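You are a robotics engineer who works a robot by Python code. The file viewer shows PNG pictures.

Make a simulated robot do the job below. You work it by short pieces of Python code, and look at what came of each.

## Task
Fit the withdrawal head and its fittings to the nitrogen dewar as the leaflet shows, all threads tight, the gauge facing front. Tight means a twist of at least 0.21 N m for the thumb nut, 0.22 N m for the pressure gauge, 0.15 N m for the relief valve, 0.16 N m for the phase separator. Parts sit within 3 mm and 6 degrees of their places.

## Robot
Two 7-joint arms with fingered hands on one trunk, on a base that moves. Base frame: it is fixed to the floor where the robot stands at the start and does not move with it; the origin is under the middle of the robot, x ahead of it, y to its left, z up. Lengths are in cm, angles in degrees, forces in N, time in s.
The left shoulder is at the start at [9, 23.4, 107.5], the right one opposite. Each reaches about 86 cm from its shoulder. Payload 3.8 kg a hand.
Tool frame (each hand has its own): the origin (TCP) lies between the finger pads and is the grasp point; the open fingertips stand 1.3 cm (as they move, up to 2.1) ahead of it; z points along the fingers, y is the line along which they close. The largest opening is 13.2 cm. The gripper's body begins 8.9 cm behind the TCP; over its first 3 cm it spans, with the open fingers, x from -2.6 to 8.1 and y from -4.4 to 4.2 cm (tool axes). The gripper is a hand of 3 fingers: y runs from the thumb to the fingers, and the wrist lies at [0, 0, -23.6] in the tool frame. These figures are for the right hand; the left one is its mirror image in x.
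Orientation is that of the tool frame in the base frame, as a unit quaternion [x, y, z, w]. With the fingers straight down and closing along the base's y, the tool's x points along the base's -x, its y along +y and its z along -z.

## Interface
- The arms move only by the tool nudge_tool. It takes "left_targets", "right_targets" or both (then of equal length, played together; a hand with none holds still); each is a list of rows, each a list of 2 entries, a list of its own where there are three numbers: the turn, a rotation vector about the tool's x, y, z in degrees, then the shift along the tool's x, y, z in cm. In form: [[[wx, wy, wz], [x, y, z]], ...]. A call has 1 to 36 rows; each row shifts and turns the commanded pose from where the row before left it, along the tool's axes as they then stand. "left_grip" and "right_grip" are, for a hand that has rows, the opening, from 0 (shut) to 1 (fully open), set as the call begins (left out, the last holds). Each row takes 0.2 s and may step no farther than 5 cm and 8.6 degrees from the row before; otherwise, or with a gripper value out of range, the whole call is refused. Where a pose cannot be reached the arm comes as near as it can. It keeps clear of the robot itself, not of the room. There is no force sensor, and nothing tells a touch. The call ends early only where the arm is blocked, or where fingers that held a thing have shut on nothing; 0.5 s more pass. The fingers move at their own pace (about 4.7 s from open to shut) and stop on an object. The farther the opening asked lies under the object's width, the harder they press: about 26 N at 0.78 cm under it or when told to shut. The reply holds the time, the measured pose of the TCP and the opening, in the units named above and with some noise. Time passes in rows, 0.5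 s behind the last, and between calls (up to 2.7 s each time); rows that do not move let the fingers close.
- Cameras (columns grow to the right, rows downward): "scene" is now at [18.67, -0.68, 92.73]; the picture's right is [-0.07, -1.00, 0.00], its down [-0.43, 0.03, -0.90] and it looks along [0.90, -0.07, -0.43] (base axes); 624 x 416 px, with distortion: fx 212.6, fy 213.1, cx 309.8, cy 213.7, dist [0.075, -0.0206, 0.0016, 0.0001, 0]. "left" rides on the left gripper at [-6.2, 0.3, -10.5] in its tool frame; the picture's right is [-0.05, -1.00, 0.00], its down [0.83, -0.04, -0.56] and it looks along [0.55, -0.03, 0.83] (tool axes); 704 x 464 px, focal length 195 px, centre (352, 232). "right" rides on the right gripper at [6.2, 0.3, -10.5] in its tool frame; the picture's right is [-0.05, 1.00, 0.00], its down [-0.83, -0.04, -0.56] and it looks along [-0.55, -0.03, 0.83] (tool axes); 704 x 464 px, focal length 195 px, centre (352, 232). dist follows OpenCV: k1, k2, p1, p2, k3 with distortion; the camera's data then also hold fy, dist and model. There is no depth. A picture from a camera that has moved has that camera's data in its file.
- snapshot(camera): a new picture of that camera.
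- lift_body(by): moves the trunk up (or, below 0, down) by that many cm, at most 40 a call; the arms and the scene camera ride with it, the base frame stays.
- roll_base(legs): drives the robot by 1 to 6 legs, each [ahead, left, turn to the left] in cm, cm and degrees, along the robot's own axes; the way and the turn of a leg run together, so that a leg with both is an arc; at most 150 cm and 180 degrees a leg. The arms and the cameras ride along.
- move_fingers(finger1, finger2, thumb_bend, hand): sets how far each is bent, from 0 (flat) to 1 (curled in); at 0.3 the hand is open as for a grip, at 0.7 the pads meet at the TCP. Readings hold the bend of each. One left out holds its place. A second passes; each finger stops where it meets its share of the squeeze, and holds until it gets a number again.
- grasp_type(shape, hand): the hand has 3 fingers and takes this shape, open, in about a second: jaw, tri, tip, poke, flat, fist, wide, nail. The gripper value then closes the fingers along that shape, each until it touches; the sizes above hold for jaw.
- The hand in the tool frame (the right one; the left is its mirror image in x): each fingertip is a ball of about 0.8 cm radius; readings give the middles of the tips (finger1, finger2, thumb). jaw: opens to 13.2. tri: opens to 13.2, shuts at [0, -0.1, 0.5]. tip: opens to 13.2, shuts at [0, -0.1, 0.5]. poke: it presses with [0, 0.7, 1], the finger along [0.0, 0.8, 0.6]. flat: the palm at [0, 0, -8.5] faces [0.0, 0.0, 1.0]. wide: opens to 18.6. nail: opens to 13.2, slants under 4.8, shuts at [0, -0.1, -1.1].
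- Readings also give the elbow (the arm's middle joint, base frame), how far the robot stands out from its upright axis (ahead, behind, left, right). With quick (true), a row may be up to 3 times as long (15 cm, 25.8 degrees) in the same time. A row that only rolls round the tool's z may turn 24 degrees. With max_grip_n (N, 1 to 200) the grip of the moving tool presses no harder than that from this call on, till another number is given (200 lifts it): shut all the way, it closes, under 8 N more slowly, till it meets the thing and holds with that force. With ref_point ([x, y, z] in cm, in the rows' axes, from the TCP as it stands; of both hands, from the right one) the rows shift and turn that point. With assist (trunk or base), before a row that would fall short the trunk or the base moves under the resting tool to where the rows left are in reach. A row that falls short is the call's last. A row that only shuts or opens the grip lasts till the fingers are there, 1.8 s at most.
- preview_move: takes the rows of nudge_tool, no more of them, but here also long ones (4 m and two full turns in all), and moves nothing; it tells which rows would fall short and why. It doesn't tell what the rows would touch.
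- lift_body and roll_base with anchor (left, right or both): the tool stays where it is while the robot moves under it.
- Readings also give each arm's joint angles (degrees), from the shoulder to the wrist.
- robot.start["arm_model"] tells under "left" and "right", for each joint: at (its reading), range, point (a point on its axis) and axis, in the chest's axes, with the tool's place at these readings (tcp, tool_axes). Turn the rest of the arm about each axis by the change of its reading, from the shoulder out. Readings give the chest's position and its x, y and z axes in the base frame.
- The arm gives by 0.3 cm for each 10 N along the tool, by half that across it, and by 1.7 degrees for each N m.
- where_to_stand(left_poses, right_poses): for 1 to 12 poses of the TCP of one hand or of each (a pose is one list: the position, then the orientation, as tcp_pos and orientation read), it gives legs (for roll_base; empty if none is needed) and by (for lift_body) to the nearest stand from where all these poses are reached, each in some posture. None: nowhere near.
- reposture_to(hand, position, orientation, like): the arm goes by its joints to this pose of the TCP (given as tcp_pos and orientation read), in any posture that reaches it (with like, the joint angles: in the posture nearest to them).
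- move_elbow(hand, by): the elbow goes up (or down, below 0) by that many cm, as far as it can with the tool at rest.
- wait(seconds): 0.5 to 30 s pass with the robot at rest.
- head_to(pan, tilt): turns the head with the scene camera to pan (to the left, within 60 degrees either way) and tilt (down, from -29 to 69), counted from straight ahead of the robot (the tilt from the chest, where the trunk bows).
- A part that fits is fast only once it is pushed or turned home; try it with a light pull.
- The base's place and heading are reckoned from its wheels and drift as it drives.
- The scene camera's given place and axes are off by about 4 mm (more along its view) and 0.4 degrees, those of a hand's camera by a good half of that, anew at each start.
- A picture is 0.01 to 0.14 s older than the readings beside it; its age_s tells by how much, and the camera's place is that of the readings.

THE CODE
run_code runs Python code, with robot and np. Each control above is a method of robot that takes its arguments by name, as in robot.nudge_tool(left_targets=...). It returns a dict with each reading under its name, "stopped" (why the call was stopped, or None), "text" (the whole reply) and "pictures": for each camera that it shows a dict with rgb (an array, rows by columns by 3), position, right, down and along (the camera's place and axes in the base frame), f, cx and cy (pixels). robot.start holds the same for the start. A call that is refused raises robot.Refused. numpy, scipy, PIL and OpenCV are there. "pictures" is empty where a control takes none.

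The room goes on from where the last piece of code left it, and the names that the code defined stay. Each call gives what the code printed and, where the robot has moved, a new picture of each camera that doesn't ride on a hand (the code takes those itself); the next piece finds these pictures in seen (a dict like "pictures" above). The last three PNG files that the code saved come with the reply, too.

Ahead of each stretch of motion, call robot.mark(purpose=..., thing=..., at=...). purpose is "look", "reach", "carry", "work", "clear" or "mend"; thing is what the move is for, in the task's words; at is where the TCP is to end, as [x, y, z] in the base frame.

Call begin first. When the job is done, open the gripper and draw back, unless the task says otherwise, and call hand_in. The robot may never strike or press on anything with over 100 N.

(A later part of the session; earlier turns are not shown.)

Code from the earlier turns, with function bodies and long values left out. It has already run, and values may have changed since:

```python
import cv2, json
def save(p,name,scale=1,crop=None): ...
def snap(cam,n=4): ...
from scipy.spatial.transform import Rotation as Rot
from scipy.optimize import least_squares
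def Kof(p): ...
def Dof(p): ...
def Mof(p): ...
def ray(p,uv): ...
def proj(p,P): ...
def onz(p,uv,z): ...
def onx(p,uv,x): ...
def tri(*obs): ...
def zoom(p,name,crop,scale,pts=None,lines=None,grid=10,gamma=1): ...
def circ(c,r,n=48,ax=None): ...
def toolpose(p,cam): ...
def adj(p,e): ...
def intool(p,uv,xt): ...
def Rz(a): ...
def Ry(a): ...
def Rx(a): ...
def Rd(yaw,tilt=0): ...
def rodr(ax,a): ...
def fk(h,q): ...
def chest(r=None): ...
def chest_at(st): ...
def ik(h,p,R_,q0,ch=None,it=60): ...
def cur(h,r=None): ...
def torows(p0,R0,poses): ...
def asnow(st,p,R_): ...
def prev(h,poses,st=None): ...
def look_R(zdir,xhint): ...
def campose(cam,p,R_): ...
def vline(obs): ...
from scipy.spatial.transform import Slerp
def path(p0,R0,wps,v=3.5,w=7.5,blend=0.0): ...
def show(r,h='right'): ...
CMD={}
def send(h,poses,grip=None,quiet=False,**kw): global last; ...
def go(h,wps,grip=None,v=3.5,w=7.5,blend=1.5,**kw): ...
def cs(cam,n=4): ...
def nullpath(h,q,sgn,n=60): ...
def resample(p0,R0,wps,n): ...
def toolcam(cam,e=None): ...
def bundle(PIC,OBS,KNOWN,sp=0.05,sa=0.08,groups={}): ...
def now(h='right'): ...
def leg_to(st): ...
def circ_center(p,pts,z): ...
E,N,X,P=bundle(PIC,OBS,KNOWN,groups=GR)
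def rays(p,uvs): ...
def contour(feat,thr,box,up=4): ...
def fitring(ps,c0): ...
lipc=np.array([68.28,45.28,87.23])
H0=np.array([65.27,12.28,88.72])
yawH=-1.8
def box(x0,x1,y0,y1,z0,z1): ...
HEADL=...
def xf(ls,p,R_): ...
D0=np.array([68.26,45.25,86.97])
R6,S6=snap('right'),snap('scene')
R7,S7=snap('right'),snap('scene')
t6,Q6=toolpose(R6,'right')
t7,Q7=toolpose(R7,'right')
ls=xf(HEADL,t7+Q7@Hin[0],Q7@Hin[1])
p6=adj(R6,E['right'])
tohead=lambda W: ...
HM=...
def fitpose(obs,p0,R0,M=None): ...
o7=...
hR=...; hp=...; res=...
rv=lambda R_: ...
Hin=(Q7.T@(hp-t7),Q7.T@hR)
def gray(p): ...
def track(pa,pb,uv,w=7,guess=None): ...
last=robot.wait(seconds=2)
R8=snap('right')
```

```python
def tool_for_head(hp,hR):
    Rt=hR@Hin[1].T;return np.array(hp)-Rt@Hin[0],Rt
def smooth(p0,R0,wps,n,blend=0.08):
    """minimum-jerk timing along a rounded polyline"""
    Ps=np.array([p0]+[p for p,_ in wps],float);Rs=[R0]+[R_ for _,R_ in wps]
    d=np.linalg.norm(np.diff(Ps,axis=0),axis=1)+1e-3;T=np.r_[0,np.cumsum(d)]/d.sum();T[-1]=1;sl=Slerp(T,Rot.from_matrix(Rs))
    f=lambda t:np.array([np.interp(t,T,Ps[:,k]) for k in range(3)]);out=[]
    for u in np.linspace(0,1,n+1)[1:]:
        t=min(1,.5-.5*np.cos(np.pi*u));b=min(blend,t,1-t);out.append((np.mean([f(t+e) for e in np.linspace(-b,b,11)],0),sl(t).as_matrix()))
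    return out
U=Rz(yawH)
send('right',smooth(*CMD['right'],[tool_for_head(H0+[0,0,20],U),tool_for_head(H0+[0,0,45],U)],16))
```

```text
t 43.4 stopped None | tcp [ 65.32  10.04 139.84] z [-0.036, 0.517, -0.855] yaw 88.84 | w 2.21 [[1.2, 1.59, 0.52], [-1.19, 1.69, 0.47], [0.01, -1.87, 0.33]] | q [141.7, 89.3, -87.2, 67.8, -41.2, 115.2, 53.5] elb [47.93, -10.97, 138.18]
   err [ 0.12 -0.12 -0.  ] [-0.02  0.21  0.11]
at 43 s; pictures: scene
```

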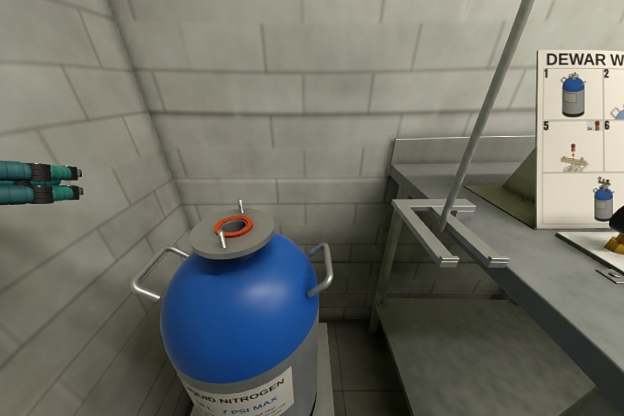

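```python
R9,S9=snap('right'),snap('scene')
o9={k:track(R7,R9,uv) for k,uv in o7.items()};print({k:(o9[k]-o7[k]).round(1).tolist() for k in o7})
t9,Q9=toolpose(R9,'right')
ls=xf(HEADL,t9+Q9@Hin[0],Q9@Hin[1])
zoom(adj(R9,E['right']),'a.png',(0,0,704,400),2,lines=ls,grid=0)
zoom(adj(S9,E['scene']),'b.png',(370,0,624,290),4,lines=ls,grid=20)
print(last['chest position'],now('left')[0])
```

```text
{'fh': [-0.9, -0.8], 'bh': [-0.9, 0.1], 'h1': [-10.6, 10.4], 'h2': [-4.8, -9.9], 'h3': [-0.1, -1.0], 'h4': [0.6, 0.4], 'h5': [1.7, 5.6], 'pc': [-1.0, -0.8]}
[17.85, 30.02, 118.11] [65.74 64.24 96.33]
at 43 s; pictures: a.png, b.png
```

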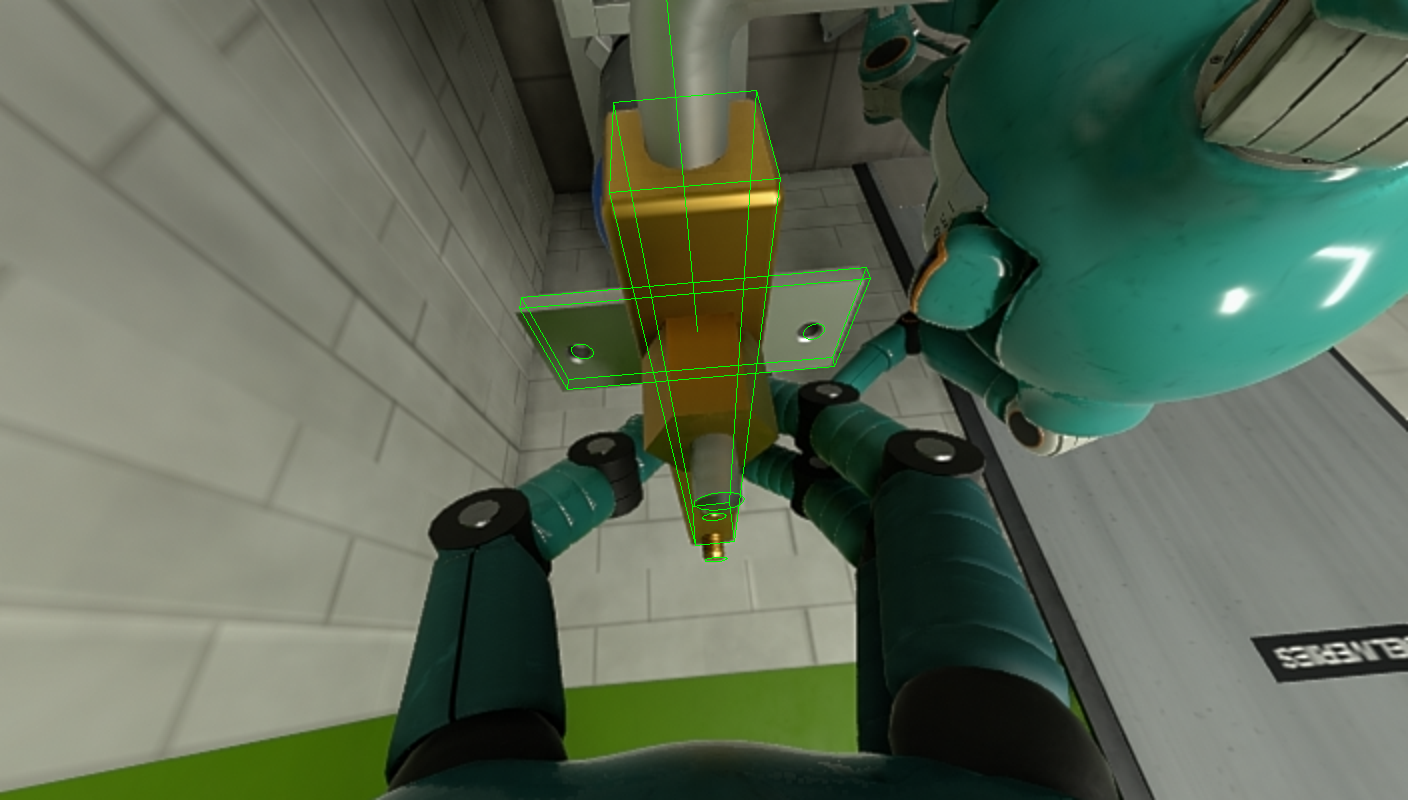

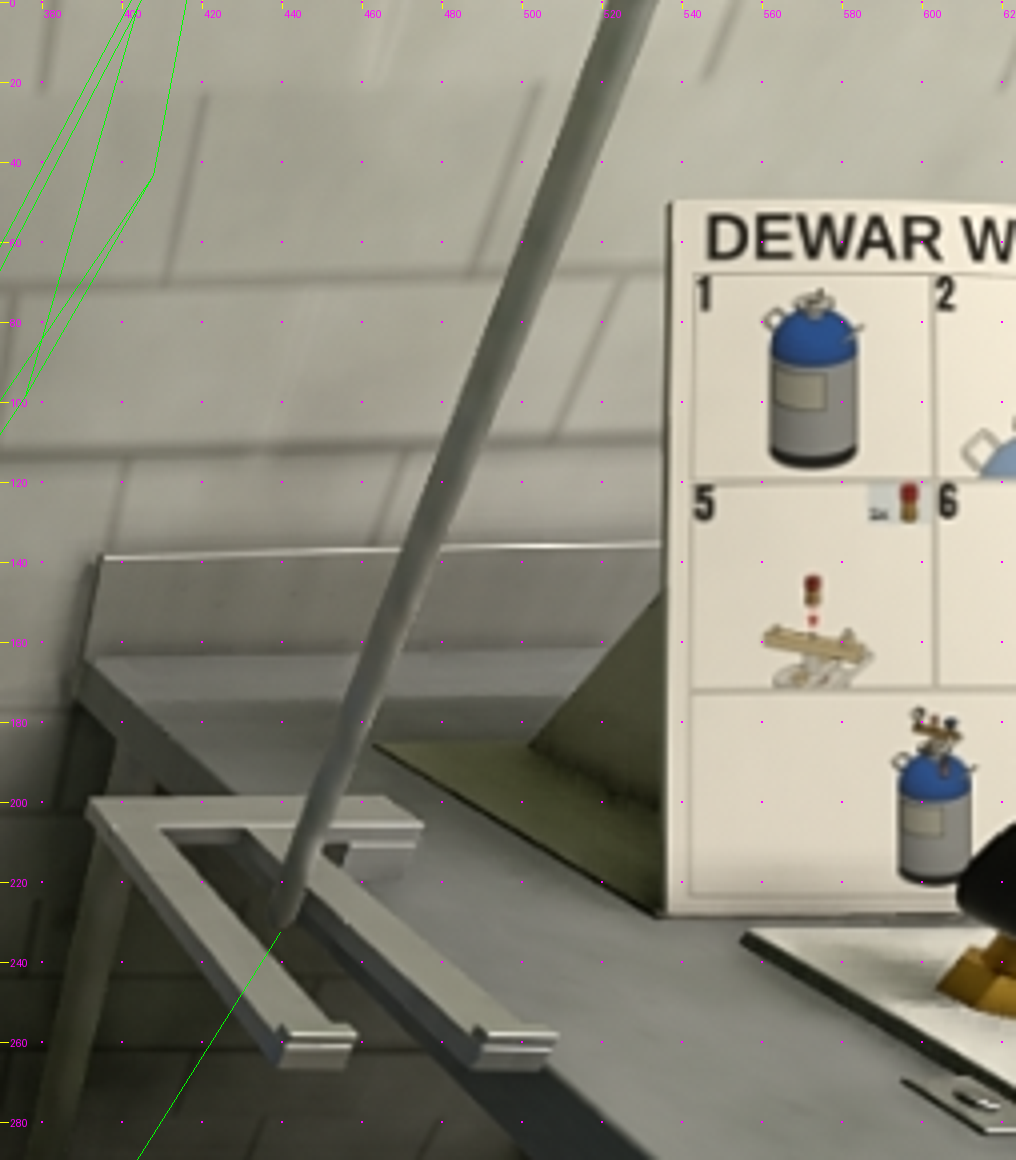

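```python
poses=smooth(*CMD['right'],[tool_for_head(H0+[0,0,49],U),tool_for_head([D0[0],D0[1]-4,137.7],U),tool_for_head([D0[0],D0[1],136.3],U)],18,blend=0.04)
t=robot.preview_move(right_targets=torows(*CMD['right'],poses))['text'];print(t)
if 'every row' in t: send('right',poses)
```

```text
every row is in reach
right fingertips at the last pose, as now bent (base frame): [[66.6, 42.4, 141.5], [66.6, 44.5, 142.7], [70.1, 43.2, 142.1]]
t 47.5 stopped None | tcp [ 68.26  43.17 142.45] z [-0.036, 0.517, -0.855] yaw 88.84 | w 2.17 [[1.2, 1.59, 0.52], [-1.16, 1.61, 0.51], [-0.08, -2.03, 0.27]] | q [144.8, 38.3, -107.2, 30.4, -23.9, 100.4, 55.3] elb [50.54, 15.72, 144.78]
   err [0.07 0.04 0.03] [-0.02  0.21  0.11]
at 47 s; pictures: scene
```

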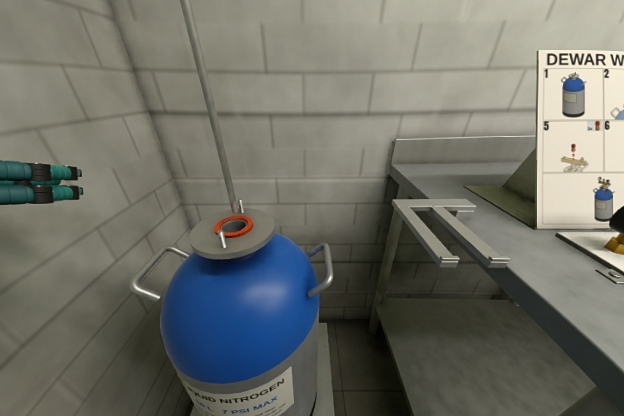

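```python
R10,S10,L10=snap('right'),snap('scene'),snap('left')
t_,Q_=toolpose(R10,'right');hp,hR=t_+Q_@Hin[0],Q_@Hin[1];print(hp+hR@HM['tip'])
print({k:(track(R9,R10,o9[k])-o9[k]).round(1).tolist() for k in ('fh','bh','h4','pc')})
ls=[np.array([hp+hR@[0,0,z] for z in np.linspace(-46.8,-25,8)]),circ(lipc,1.9)]
zoom(adj(L10,E['left']),'a.png',(20,40,260,340),4,lines=ls,grid=20)
zoom(adj(S10,E['scene']),'b.png',(150,0,300,270),4.4,lines=ls,grid=20)
```

```text
[68.15 45.33 89.44]
{'fh': [0.1, -0.4], 'bh': [-0.8, -0.0], 'h4': [-1.0, -0.1], 'pc': [-0.2, -0.3]}
at 47 s; pictures: a.png, b.png
```

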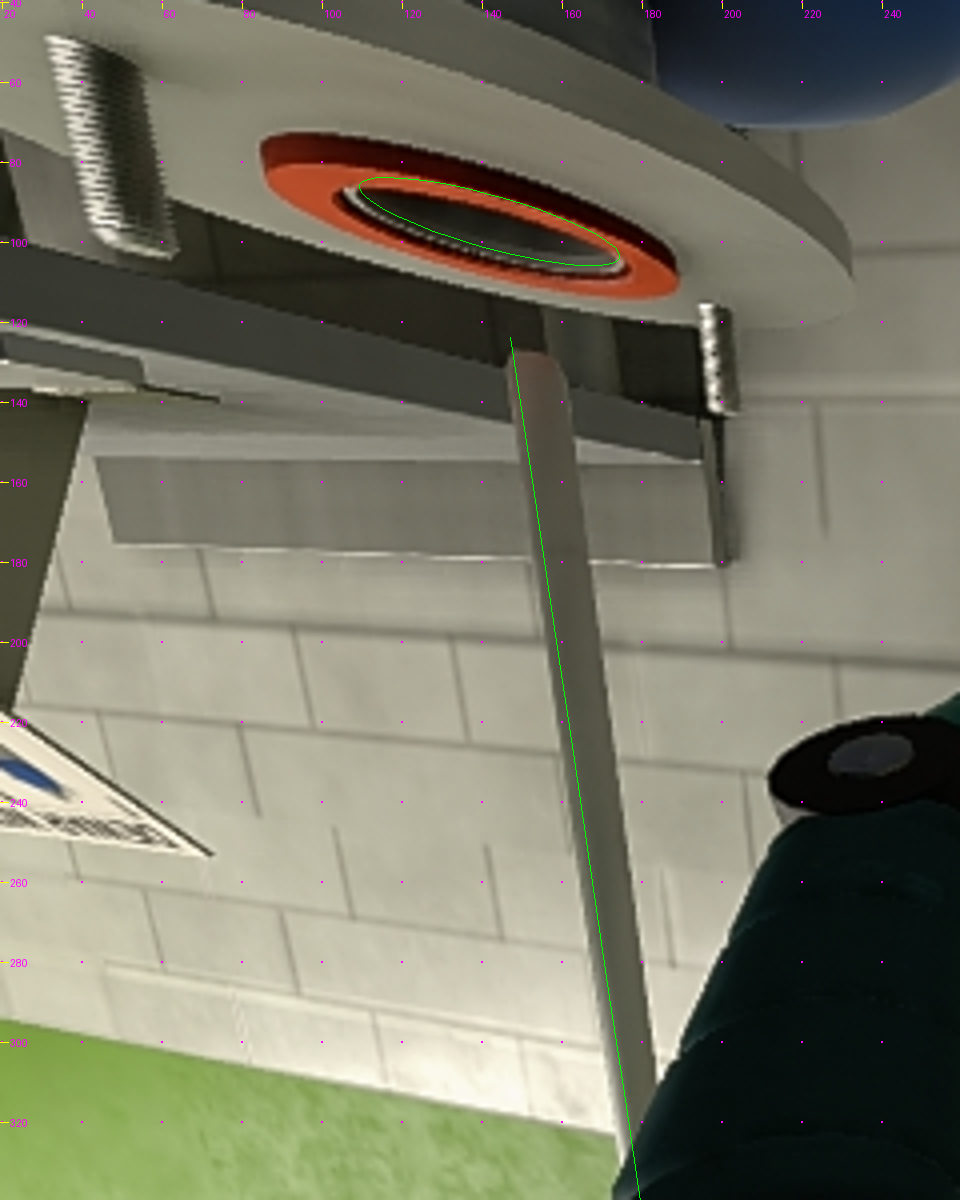

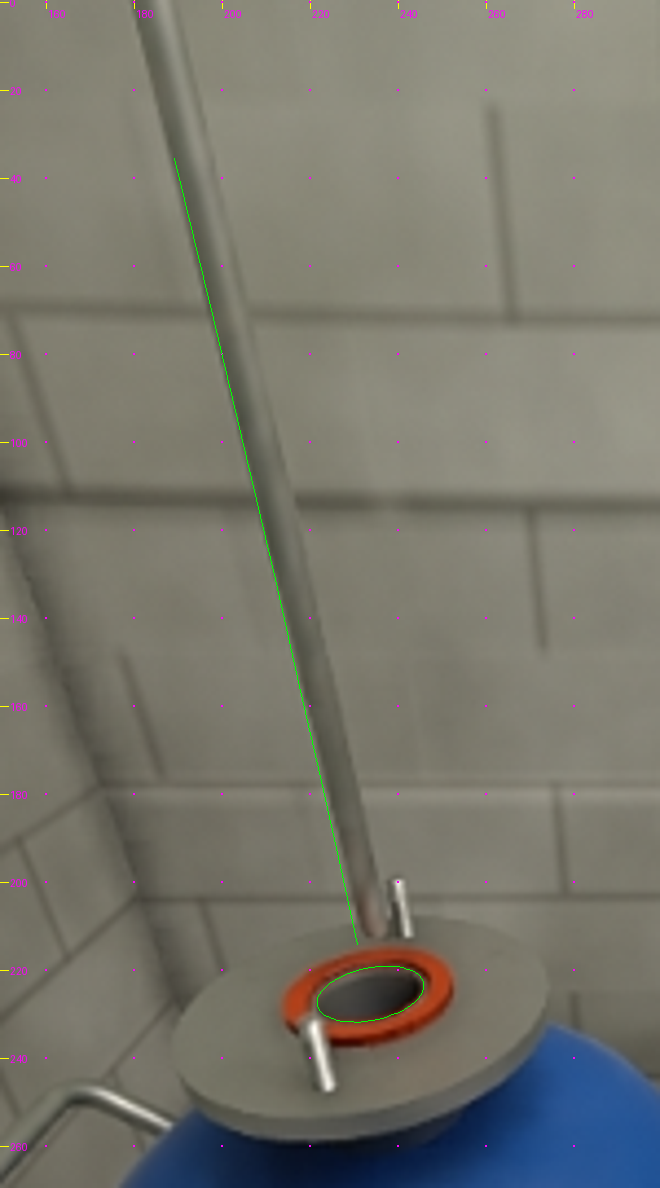

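```python
tipW,e=tri((adj(L10,E['left']),(153.8,129.5)),(adj(S10,E['scene']),(234.3,210.3)));print(tipW,e)
a=hR@[0,0,-1];b=(tipW-hp)/np.linalg.norm(tipW-hp);dR=Rot.from_rotvec(np.cross(a,b)).as_matrix();print(rv(dR))
Hin=(Q_.T@(dR@(hp-t_)),Q_.T@dR@hR)
poses=smooth(*CMD['right'],[tool_for_head([D0[0],D0[1],135],U),tool_for_head([D0[0],D0[1],92.2],U)],22,blend=0.02)
t=robot.preview_move(right_targets=torows(*CMD['right'],poses))['text'];print(t)
if 'every row' in t: send('right',poses)
```

```text
[68.86 44.93 89.7 ] [0.15 0.24 0.01 0.13]
[-0.49 -0.88  0.  ]
every row is in reach
right fingertips at the last pose, as now bent (base frame): [[66.4, 42.4, 97.4], [66.5, 44.4, 98.7], [70.1, 43.2, 98.0]]
t 52.9 stopped None | tcp [68.1  43.13 98.3 ] z [-0.048, 0.522, -0.852] yaw 88.84 | w 2.17 [[1.2, 1.59, 0.52], [-1.16, 1.61, 0.51], [-0.08, -2.03, 0.27]] | q [120.1, 53.3, -120.6, 99.1, -40.0, 29.4, 57.8] elb [59.44, 6.88, 133.89]
   err [-0.09  0.01 -0.03] [-0.17  0.17  0.09]
at 53 s; pictures: scene
```

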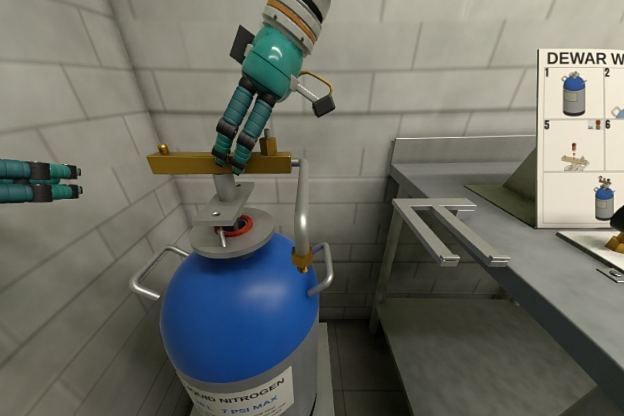

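```python
R11,S11,L11=snap('right'),snap('scene'),snap('left')
t_,Q_=toolpose(R11,'right');hp,hR=t_+Q_@Hin[0],Q_@Hin[1];print(hp,rv(hR))
HEADL=box(-1.2,1.2,-9.9,8.8,4.28,6.65)+box(-6.55,6.55,-2.5,2.5,-.8,0)+[circ([5,0,0],.5),circ([-5,0,0],.5),circ([0,0,7.87],.4),circ([0,7,7.87],.55),circ([0,-7,9.87],.4),circ([-15.95,-11.8,2.6],1)]
ls=xf(HEADL,hp,hR);st=[X['fstud'],X['bstud']]
zoom(adj(R11,E['right']),'a.png',(240,100,460,240),6.5,lines=ls,pts=st)
zoom(adj(L11,E['left']),'b.png',(0,50,290,300),5,lines=ls[:-1],pts=st)
zoom(adj(S11,E['scene']),'c.png',(150,120,400,290),6,lines=ls,pts=st)
```

```text
[68.28 45.25 92.26] [-0.12  0.16 -1.7 ]
at 53 s; pictures: a.png, b.png, c.png
```

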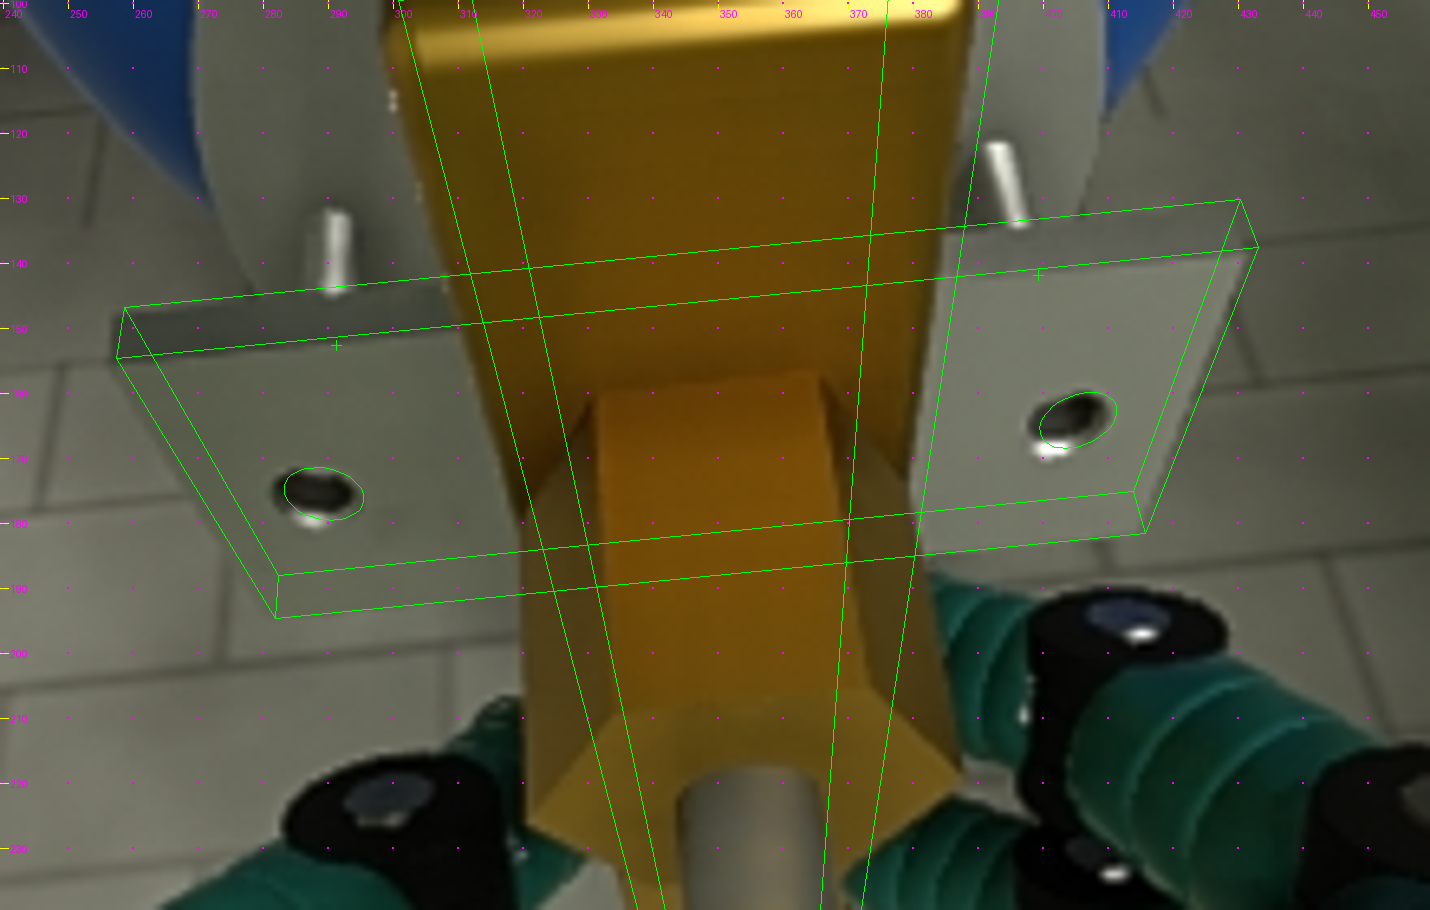

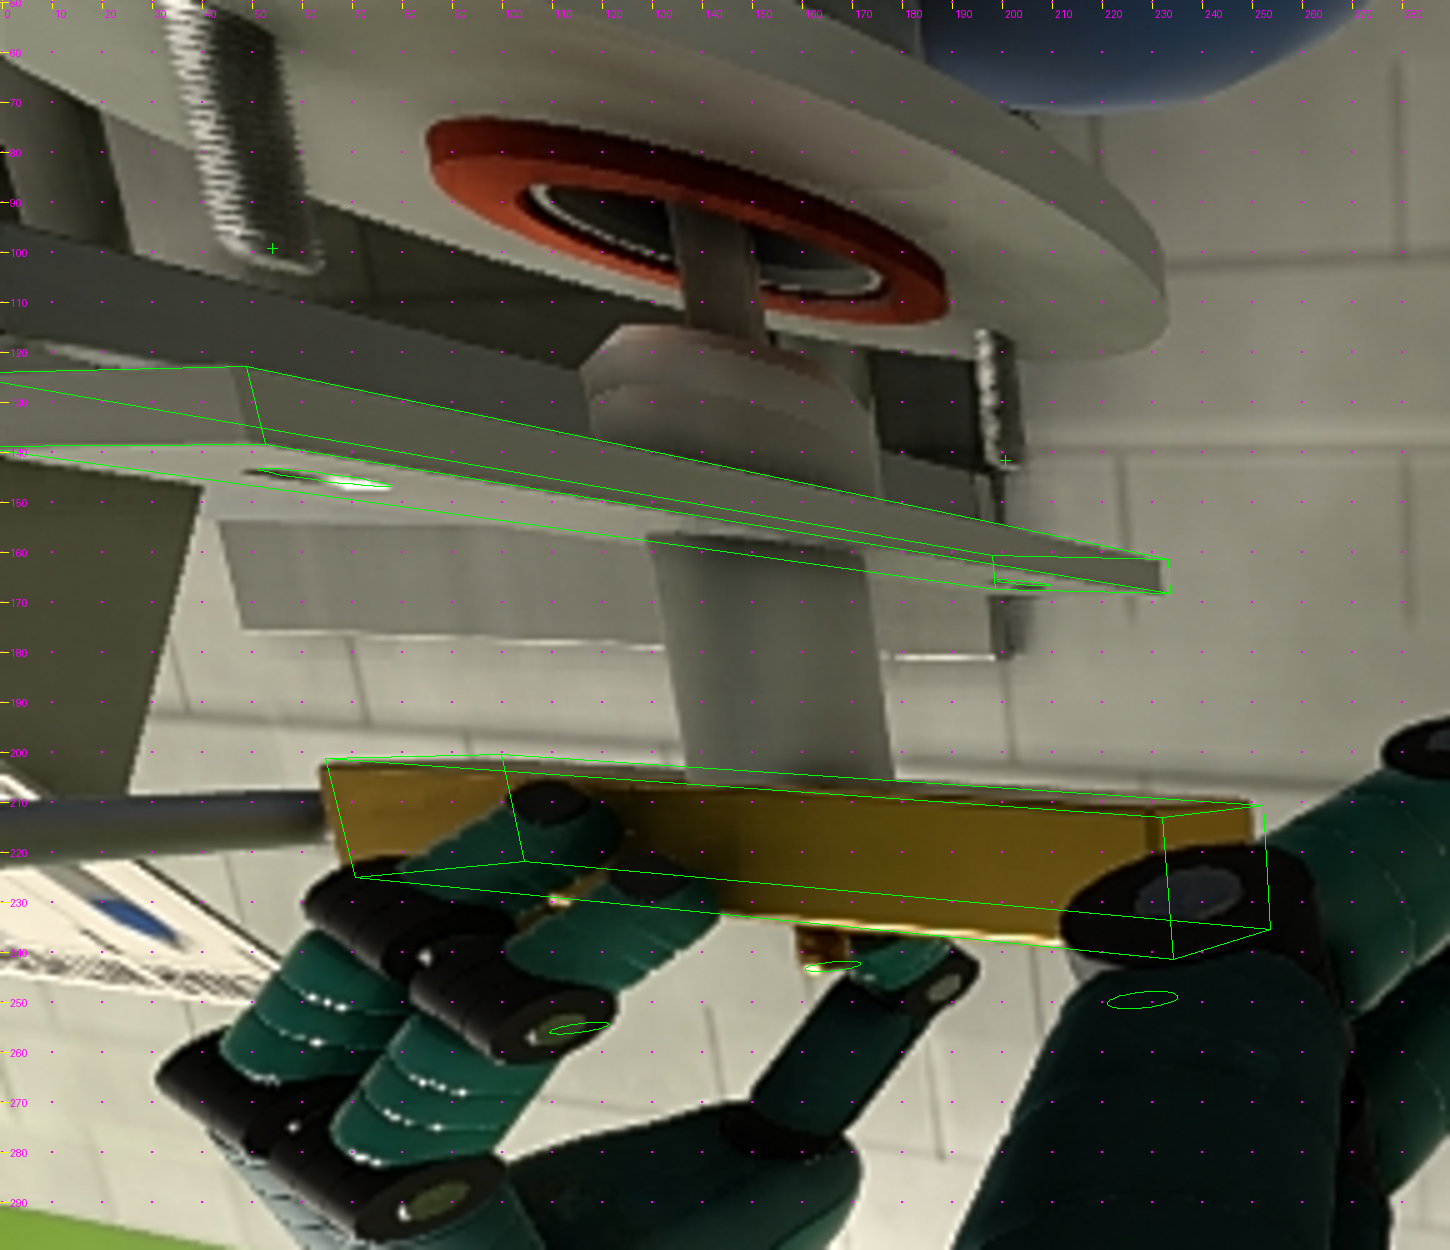

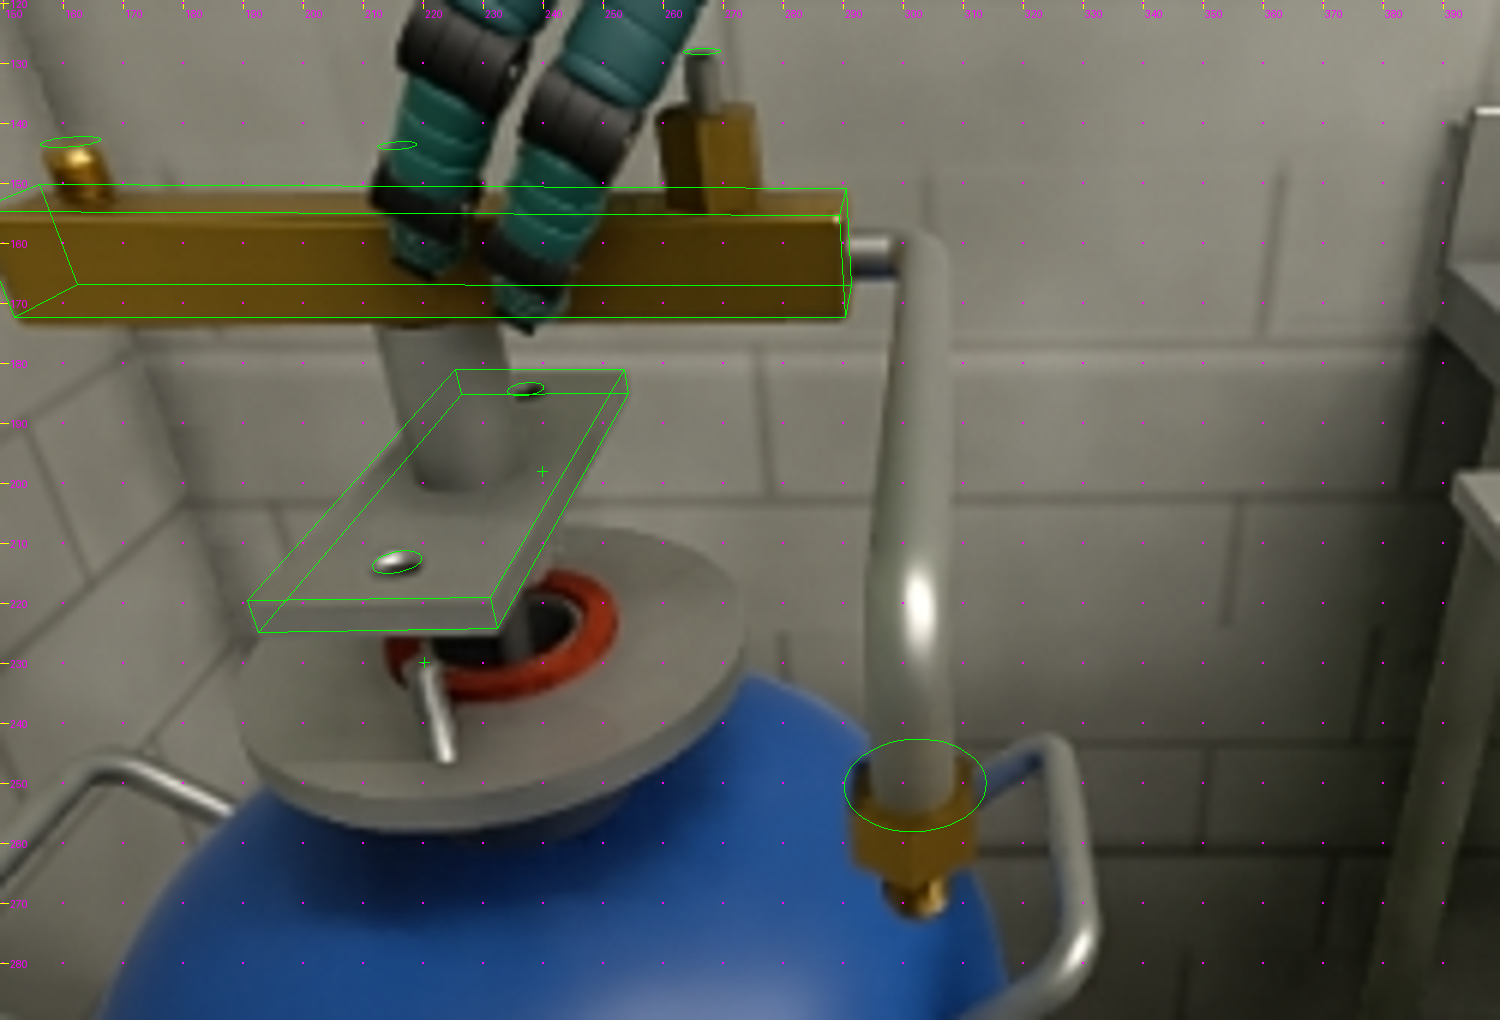

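```python
send('right',[tool_for_head([D0[0]+.05,D0[1]+.01,z],U) for z in (91.9,91.3,90.7,90.2,89.7,89.2,88.7,88.35,88.15,88.02)])
R12,S12,L12=snap('right'),snap('scene'),snap('left')
HD=np.array([68.26,45.24,88.17])
ls=xf(HEADL,HD,U)
zoom(adj(R12,E['right']),'a.png',(240,100,460,240),6.5)
zoom(adj(L12,E['left']),'b.png',(0,30,290,230),5,lines=ls[:-1])
zoom(adj(S12,E['scene']),'c.png',(150,140,400,320),6,lines=ls,pts=st)
```

```text
t 55.1 stopped None | tcp [68.12 43.22 94.45] z [-0.045, 0.525, -0.85] yaw 88.72 | w 2.17 [[1.2, 1.59, 0.52], [-1.16, 1.61, 0.51], [-0.08, -2.03, 0.27]] | q [115.8, 51.0, -121.5, 98.4, -41.5, 24.9, 56.9] elb [60.14, 7.57, 131.49]
   err [-0.12  0.09  0.3 ] [ 0.01  0.03 -0.04]
at 55 s; pictures: scene, a.png, b.png, c.png
```

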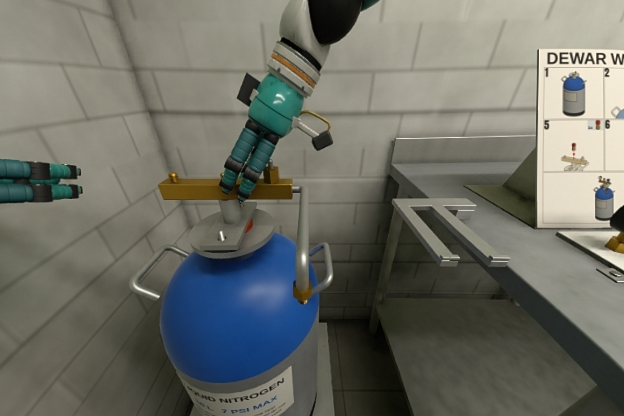

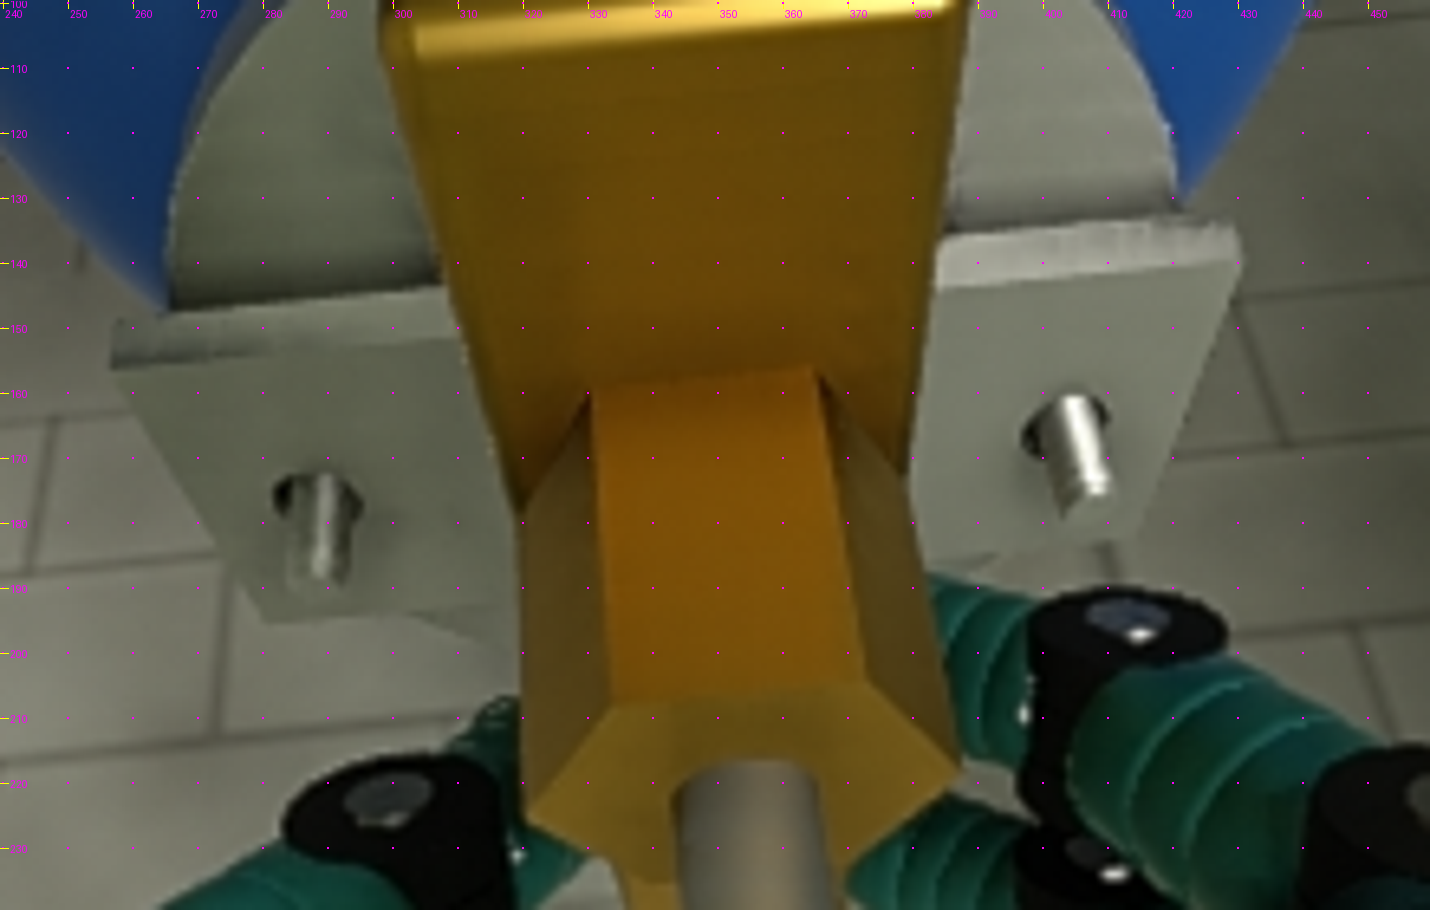

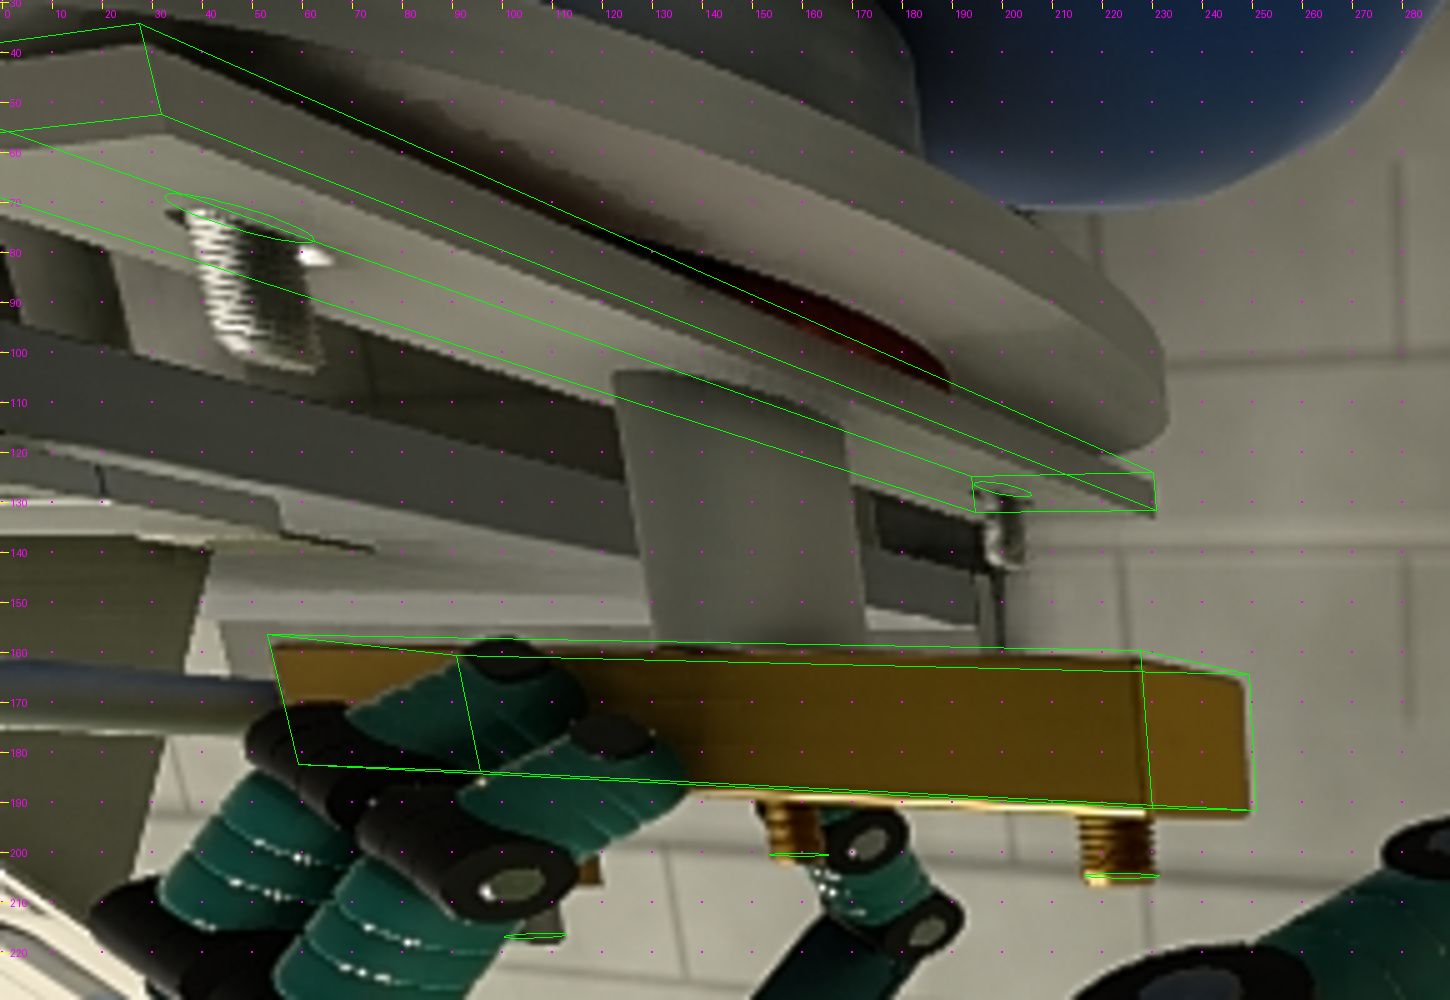

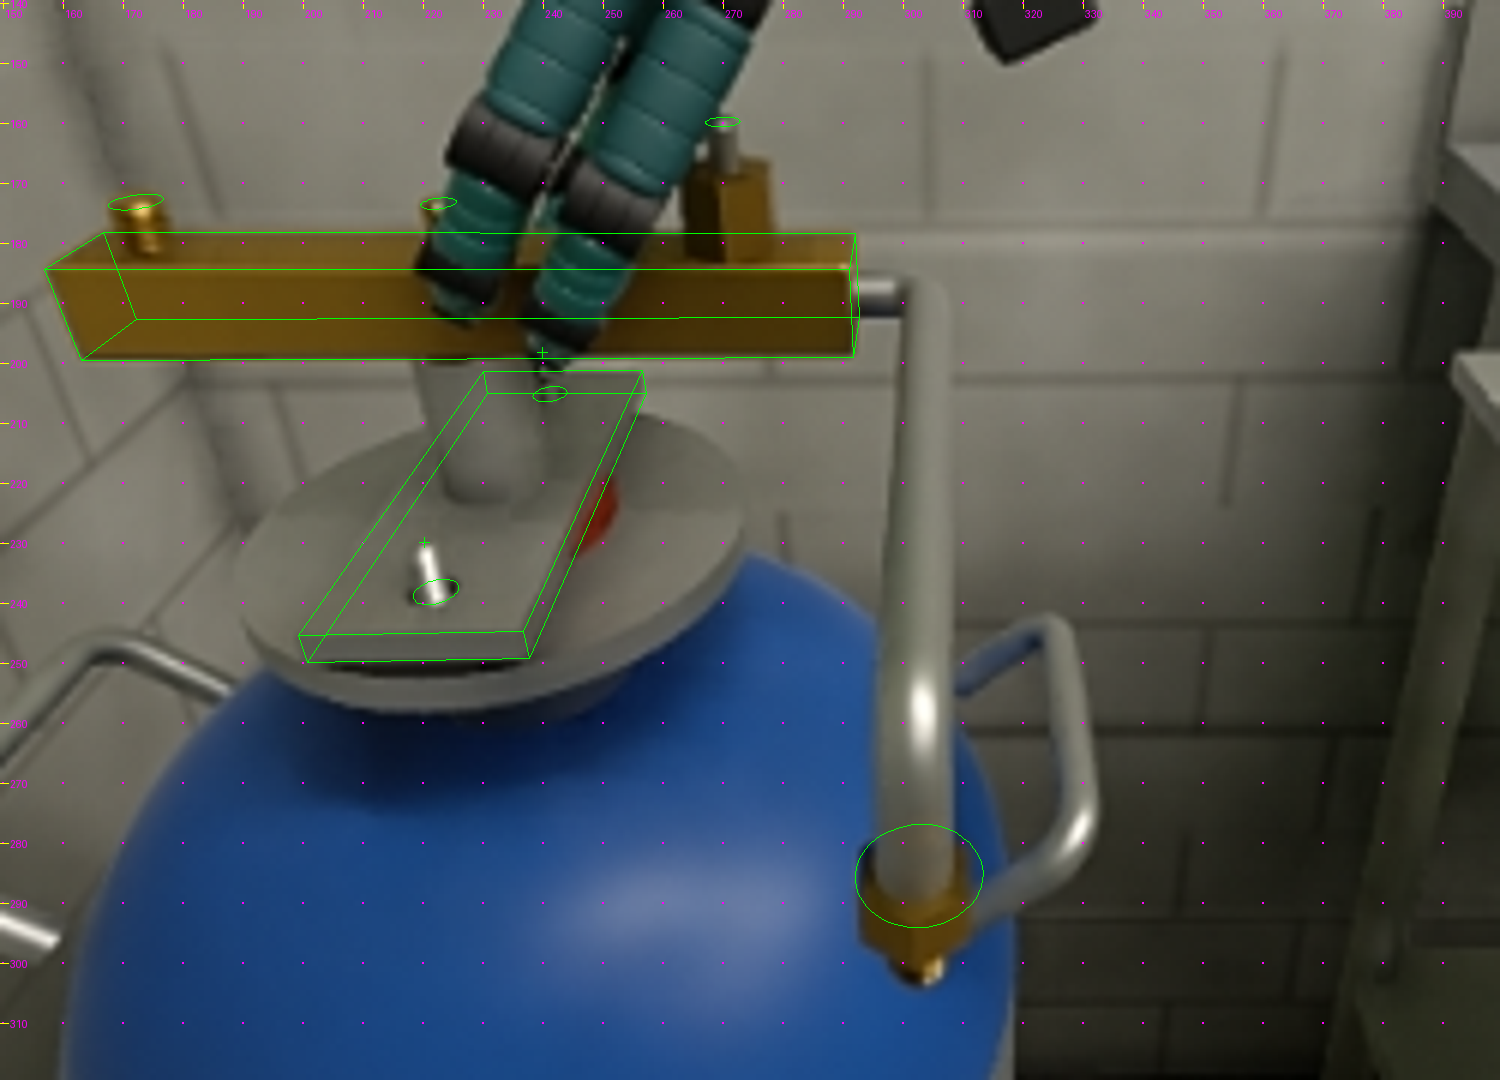

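```python
robot.mark(purpose='clear',thing='withdrawal head',at=[68,38,106])
c1,R1_=CMD['right']
send('right',[(c1+[0,0,.25],R1_)]*2,grip=0.33,quiet=True)
nut=X['nut2'].copy()
robot.mark(purpose='reach',thing='thumb nut',at=[61,-36.8,87.3])
go('right',[(c1-12*R1_[:,2],R1_),([63,5,108],Rd(90,-15)),([nut[0],nut[1]+4,100],Rd(90)),([nut[0],nut[1],91.5],Rd(90))],v=4.5,blend=1.6)
```

```text
t 61.1 stopped None | tcp [ 60.75 -36.85  91.72] z [-0.003, -0.0, -1.0] yaw -269.92 | w 4.33 [[1.18, 2.99, 0.51], [-1.23, 2.97, 0.49], [-0.06, -3.17, 0.39]] | q [117.9, 121.2, -146.3, 62.8, -62.4, 67.6, -27.5] elb [37.16, -21.23, 125.44]
   err [-0.22 -0.03  0.22] [0.   0.16 0.08]
at 61 s; pictures: scene
```

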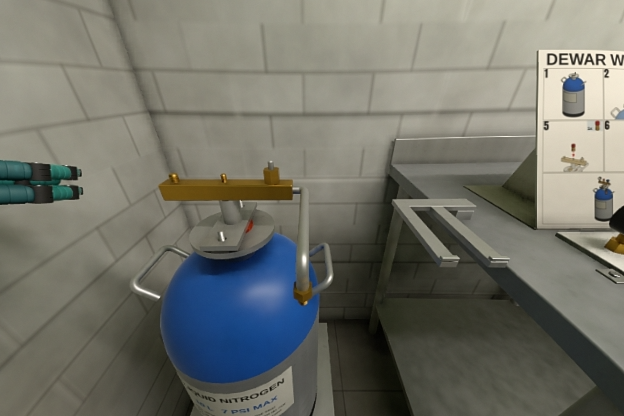

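```python
R13,S13,L13=snap('right'),snap('scene'),snap('left')
print(now()[0],CMD['right'][0])
def poly(c,r,n,a0): t=np.radians(a0)+np.linspace(0,2*np.pi,n+1);return np.array(c)+r*np.c_[np.cos(t),np.sin(t),0*t]
zoom(adj(R13,E['right']),'a.png',(315,160,385,225),16,lines=[circ(nut,1.5)],pts=[nut])
zoom(adj(R13,E['right']),'b.png',(0,0,704,400),2.1,pts=[X[k] for k in ('nut1','sep','trayFR','trayBR','gaugec')],grid=0)
zoom(adj(L13,E['left']),'c.png',(0,30,290,230),5,lines=xf(HEADL,HD,U)[:-1])
```

```text
[ 60.67 -36.8   91.5 ] [ 60.97 -36.82  91.5 ]
at 61 s; pictures: a.png, b.png, c.png
```

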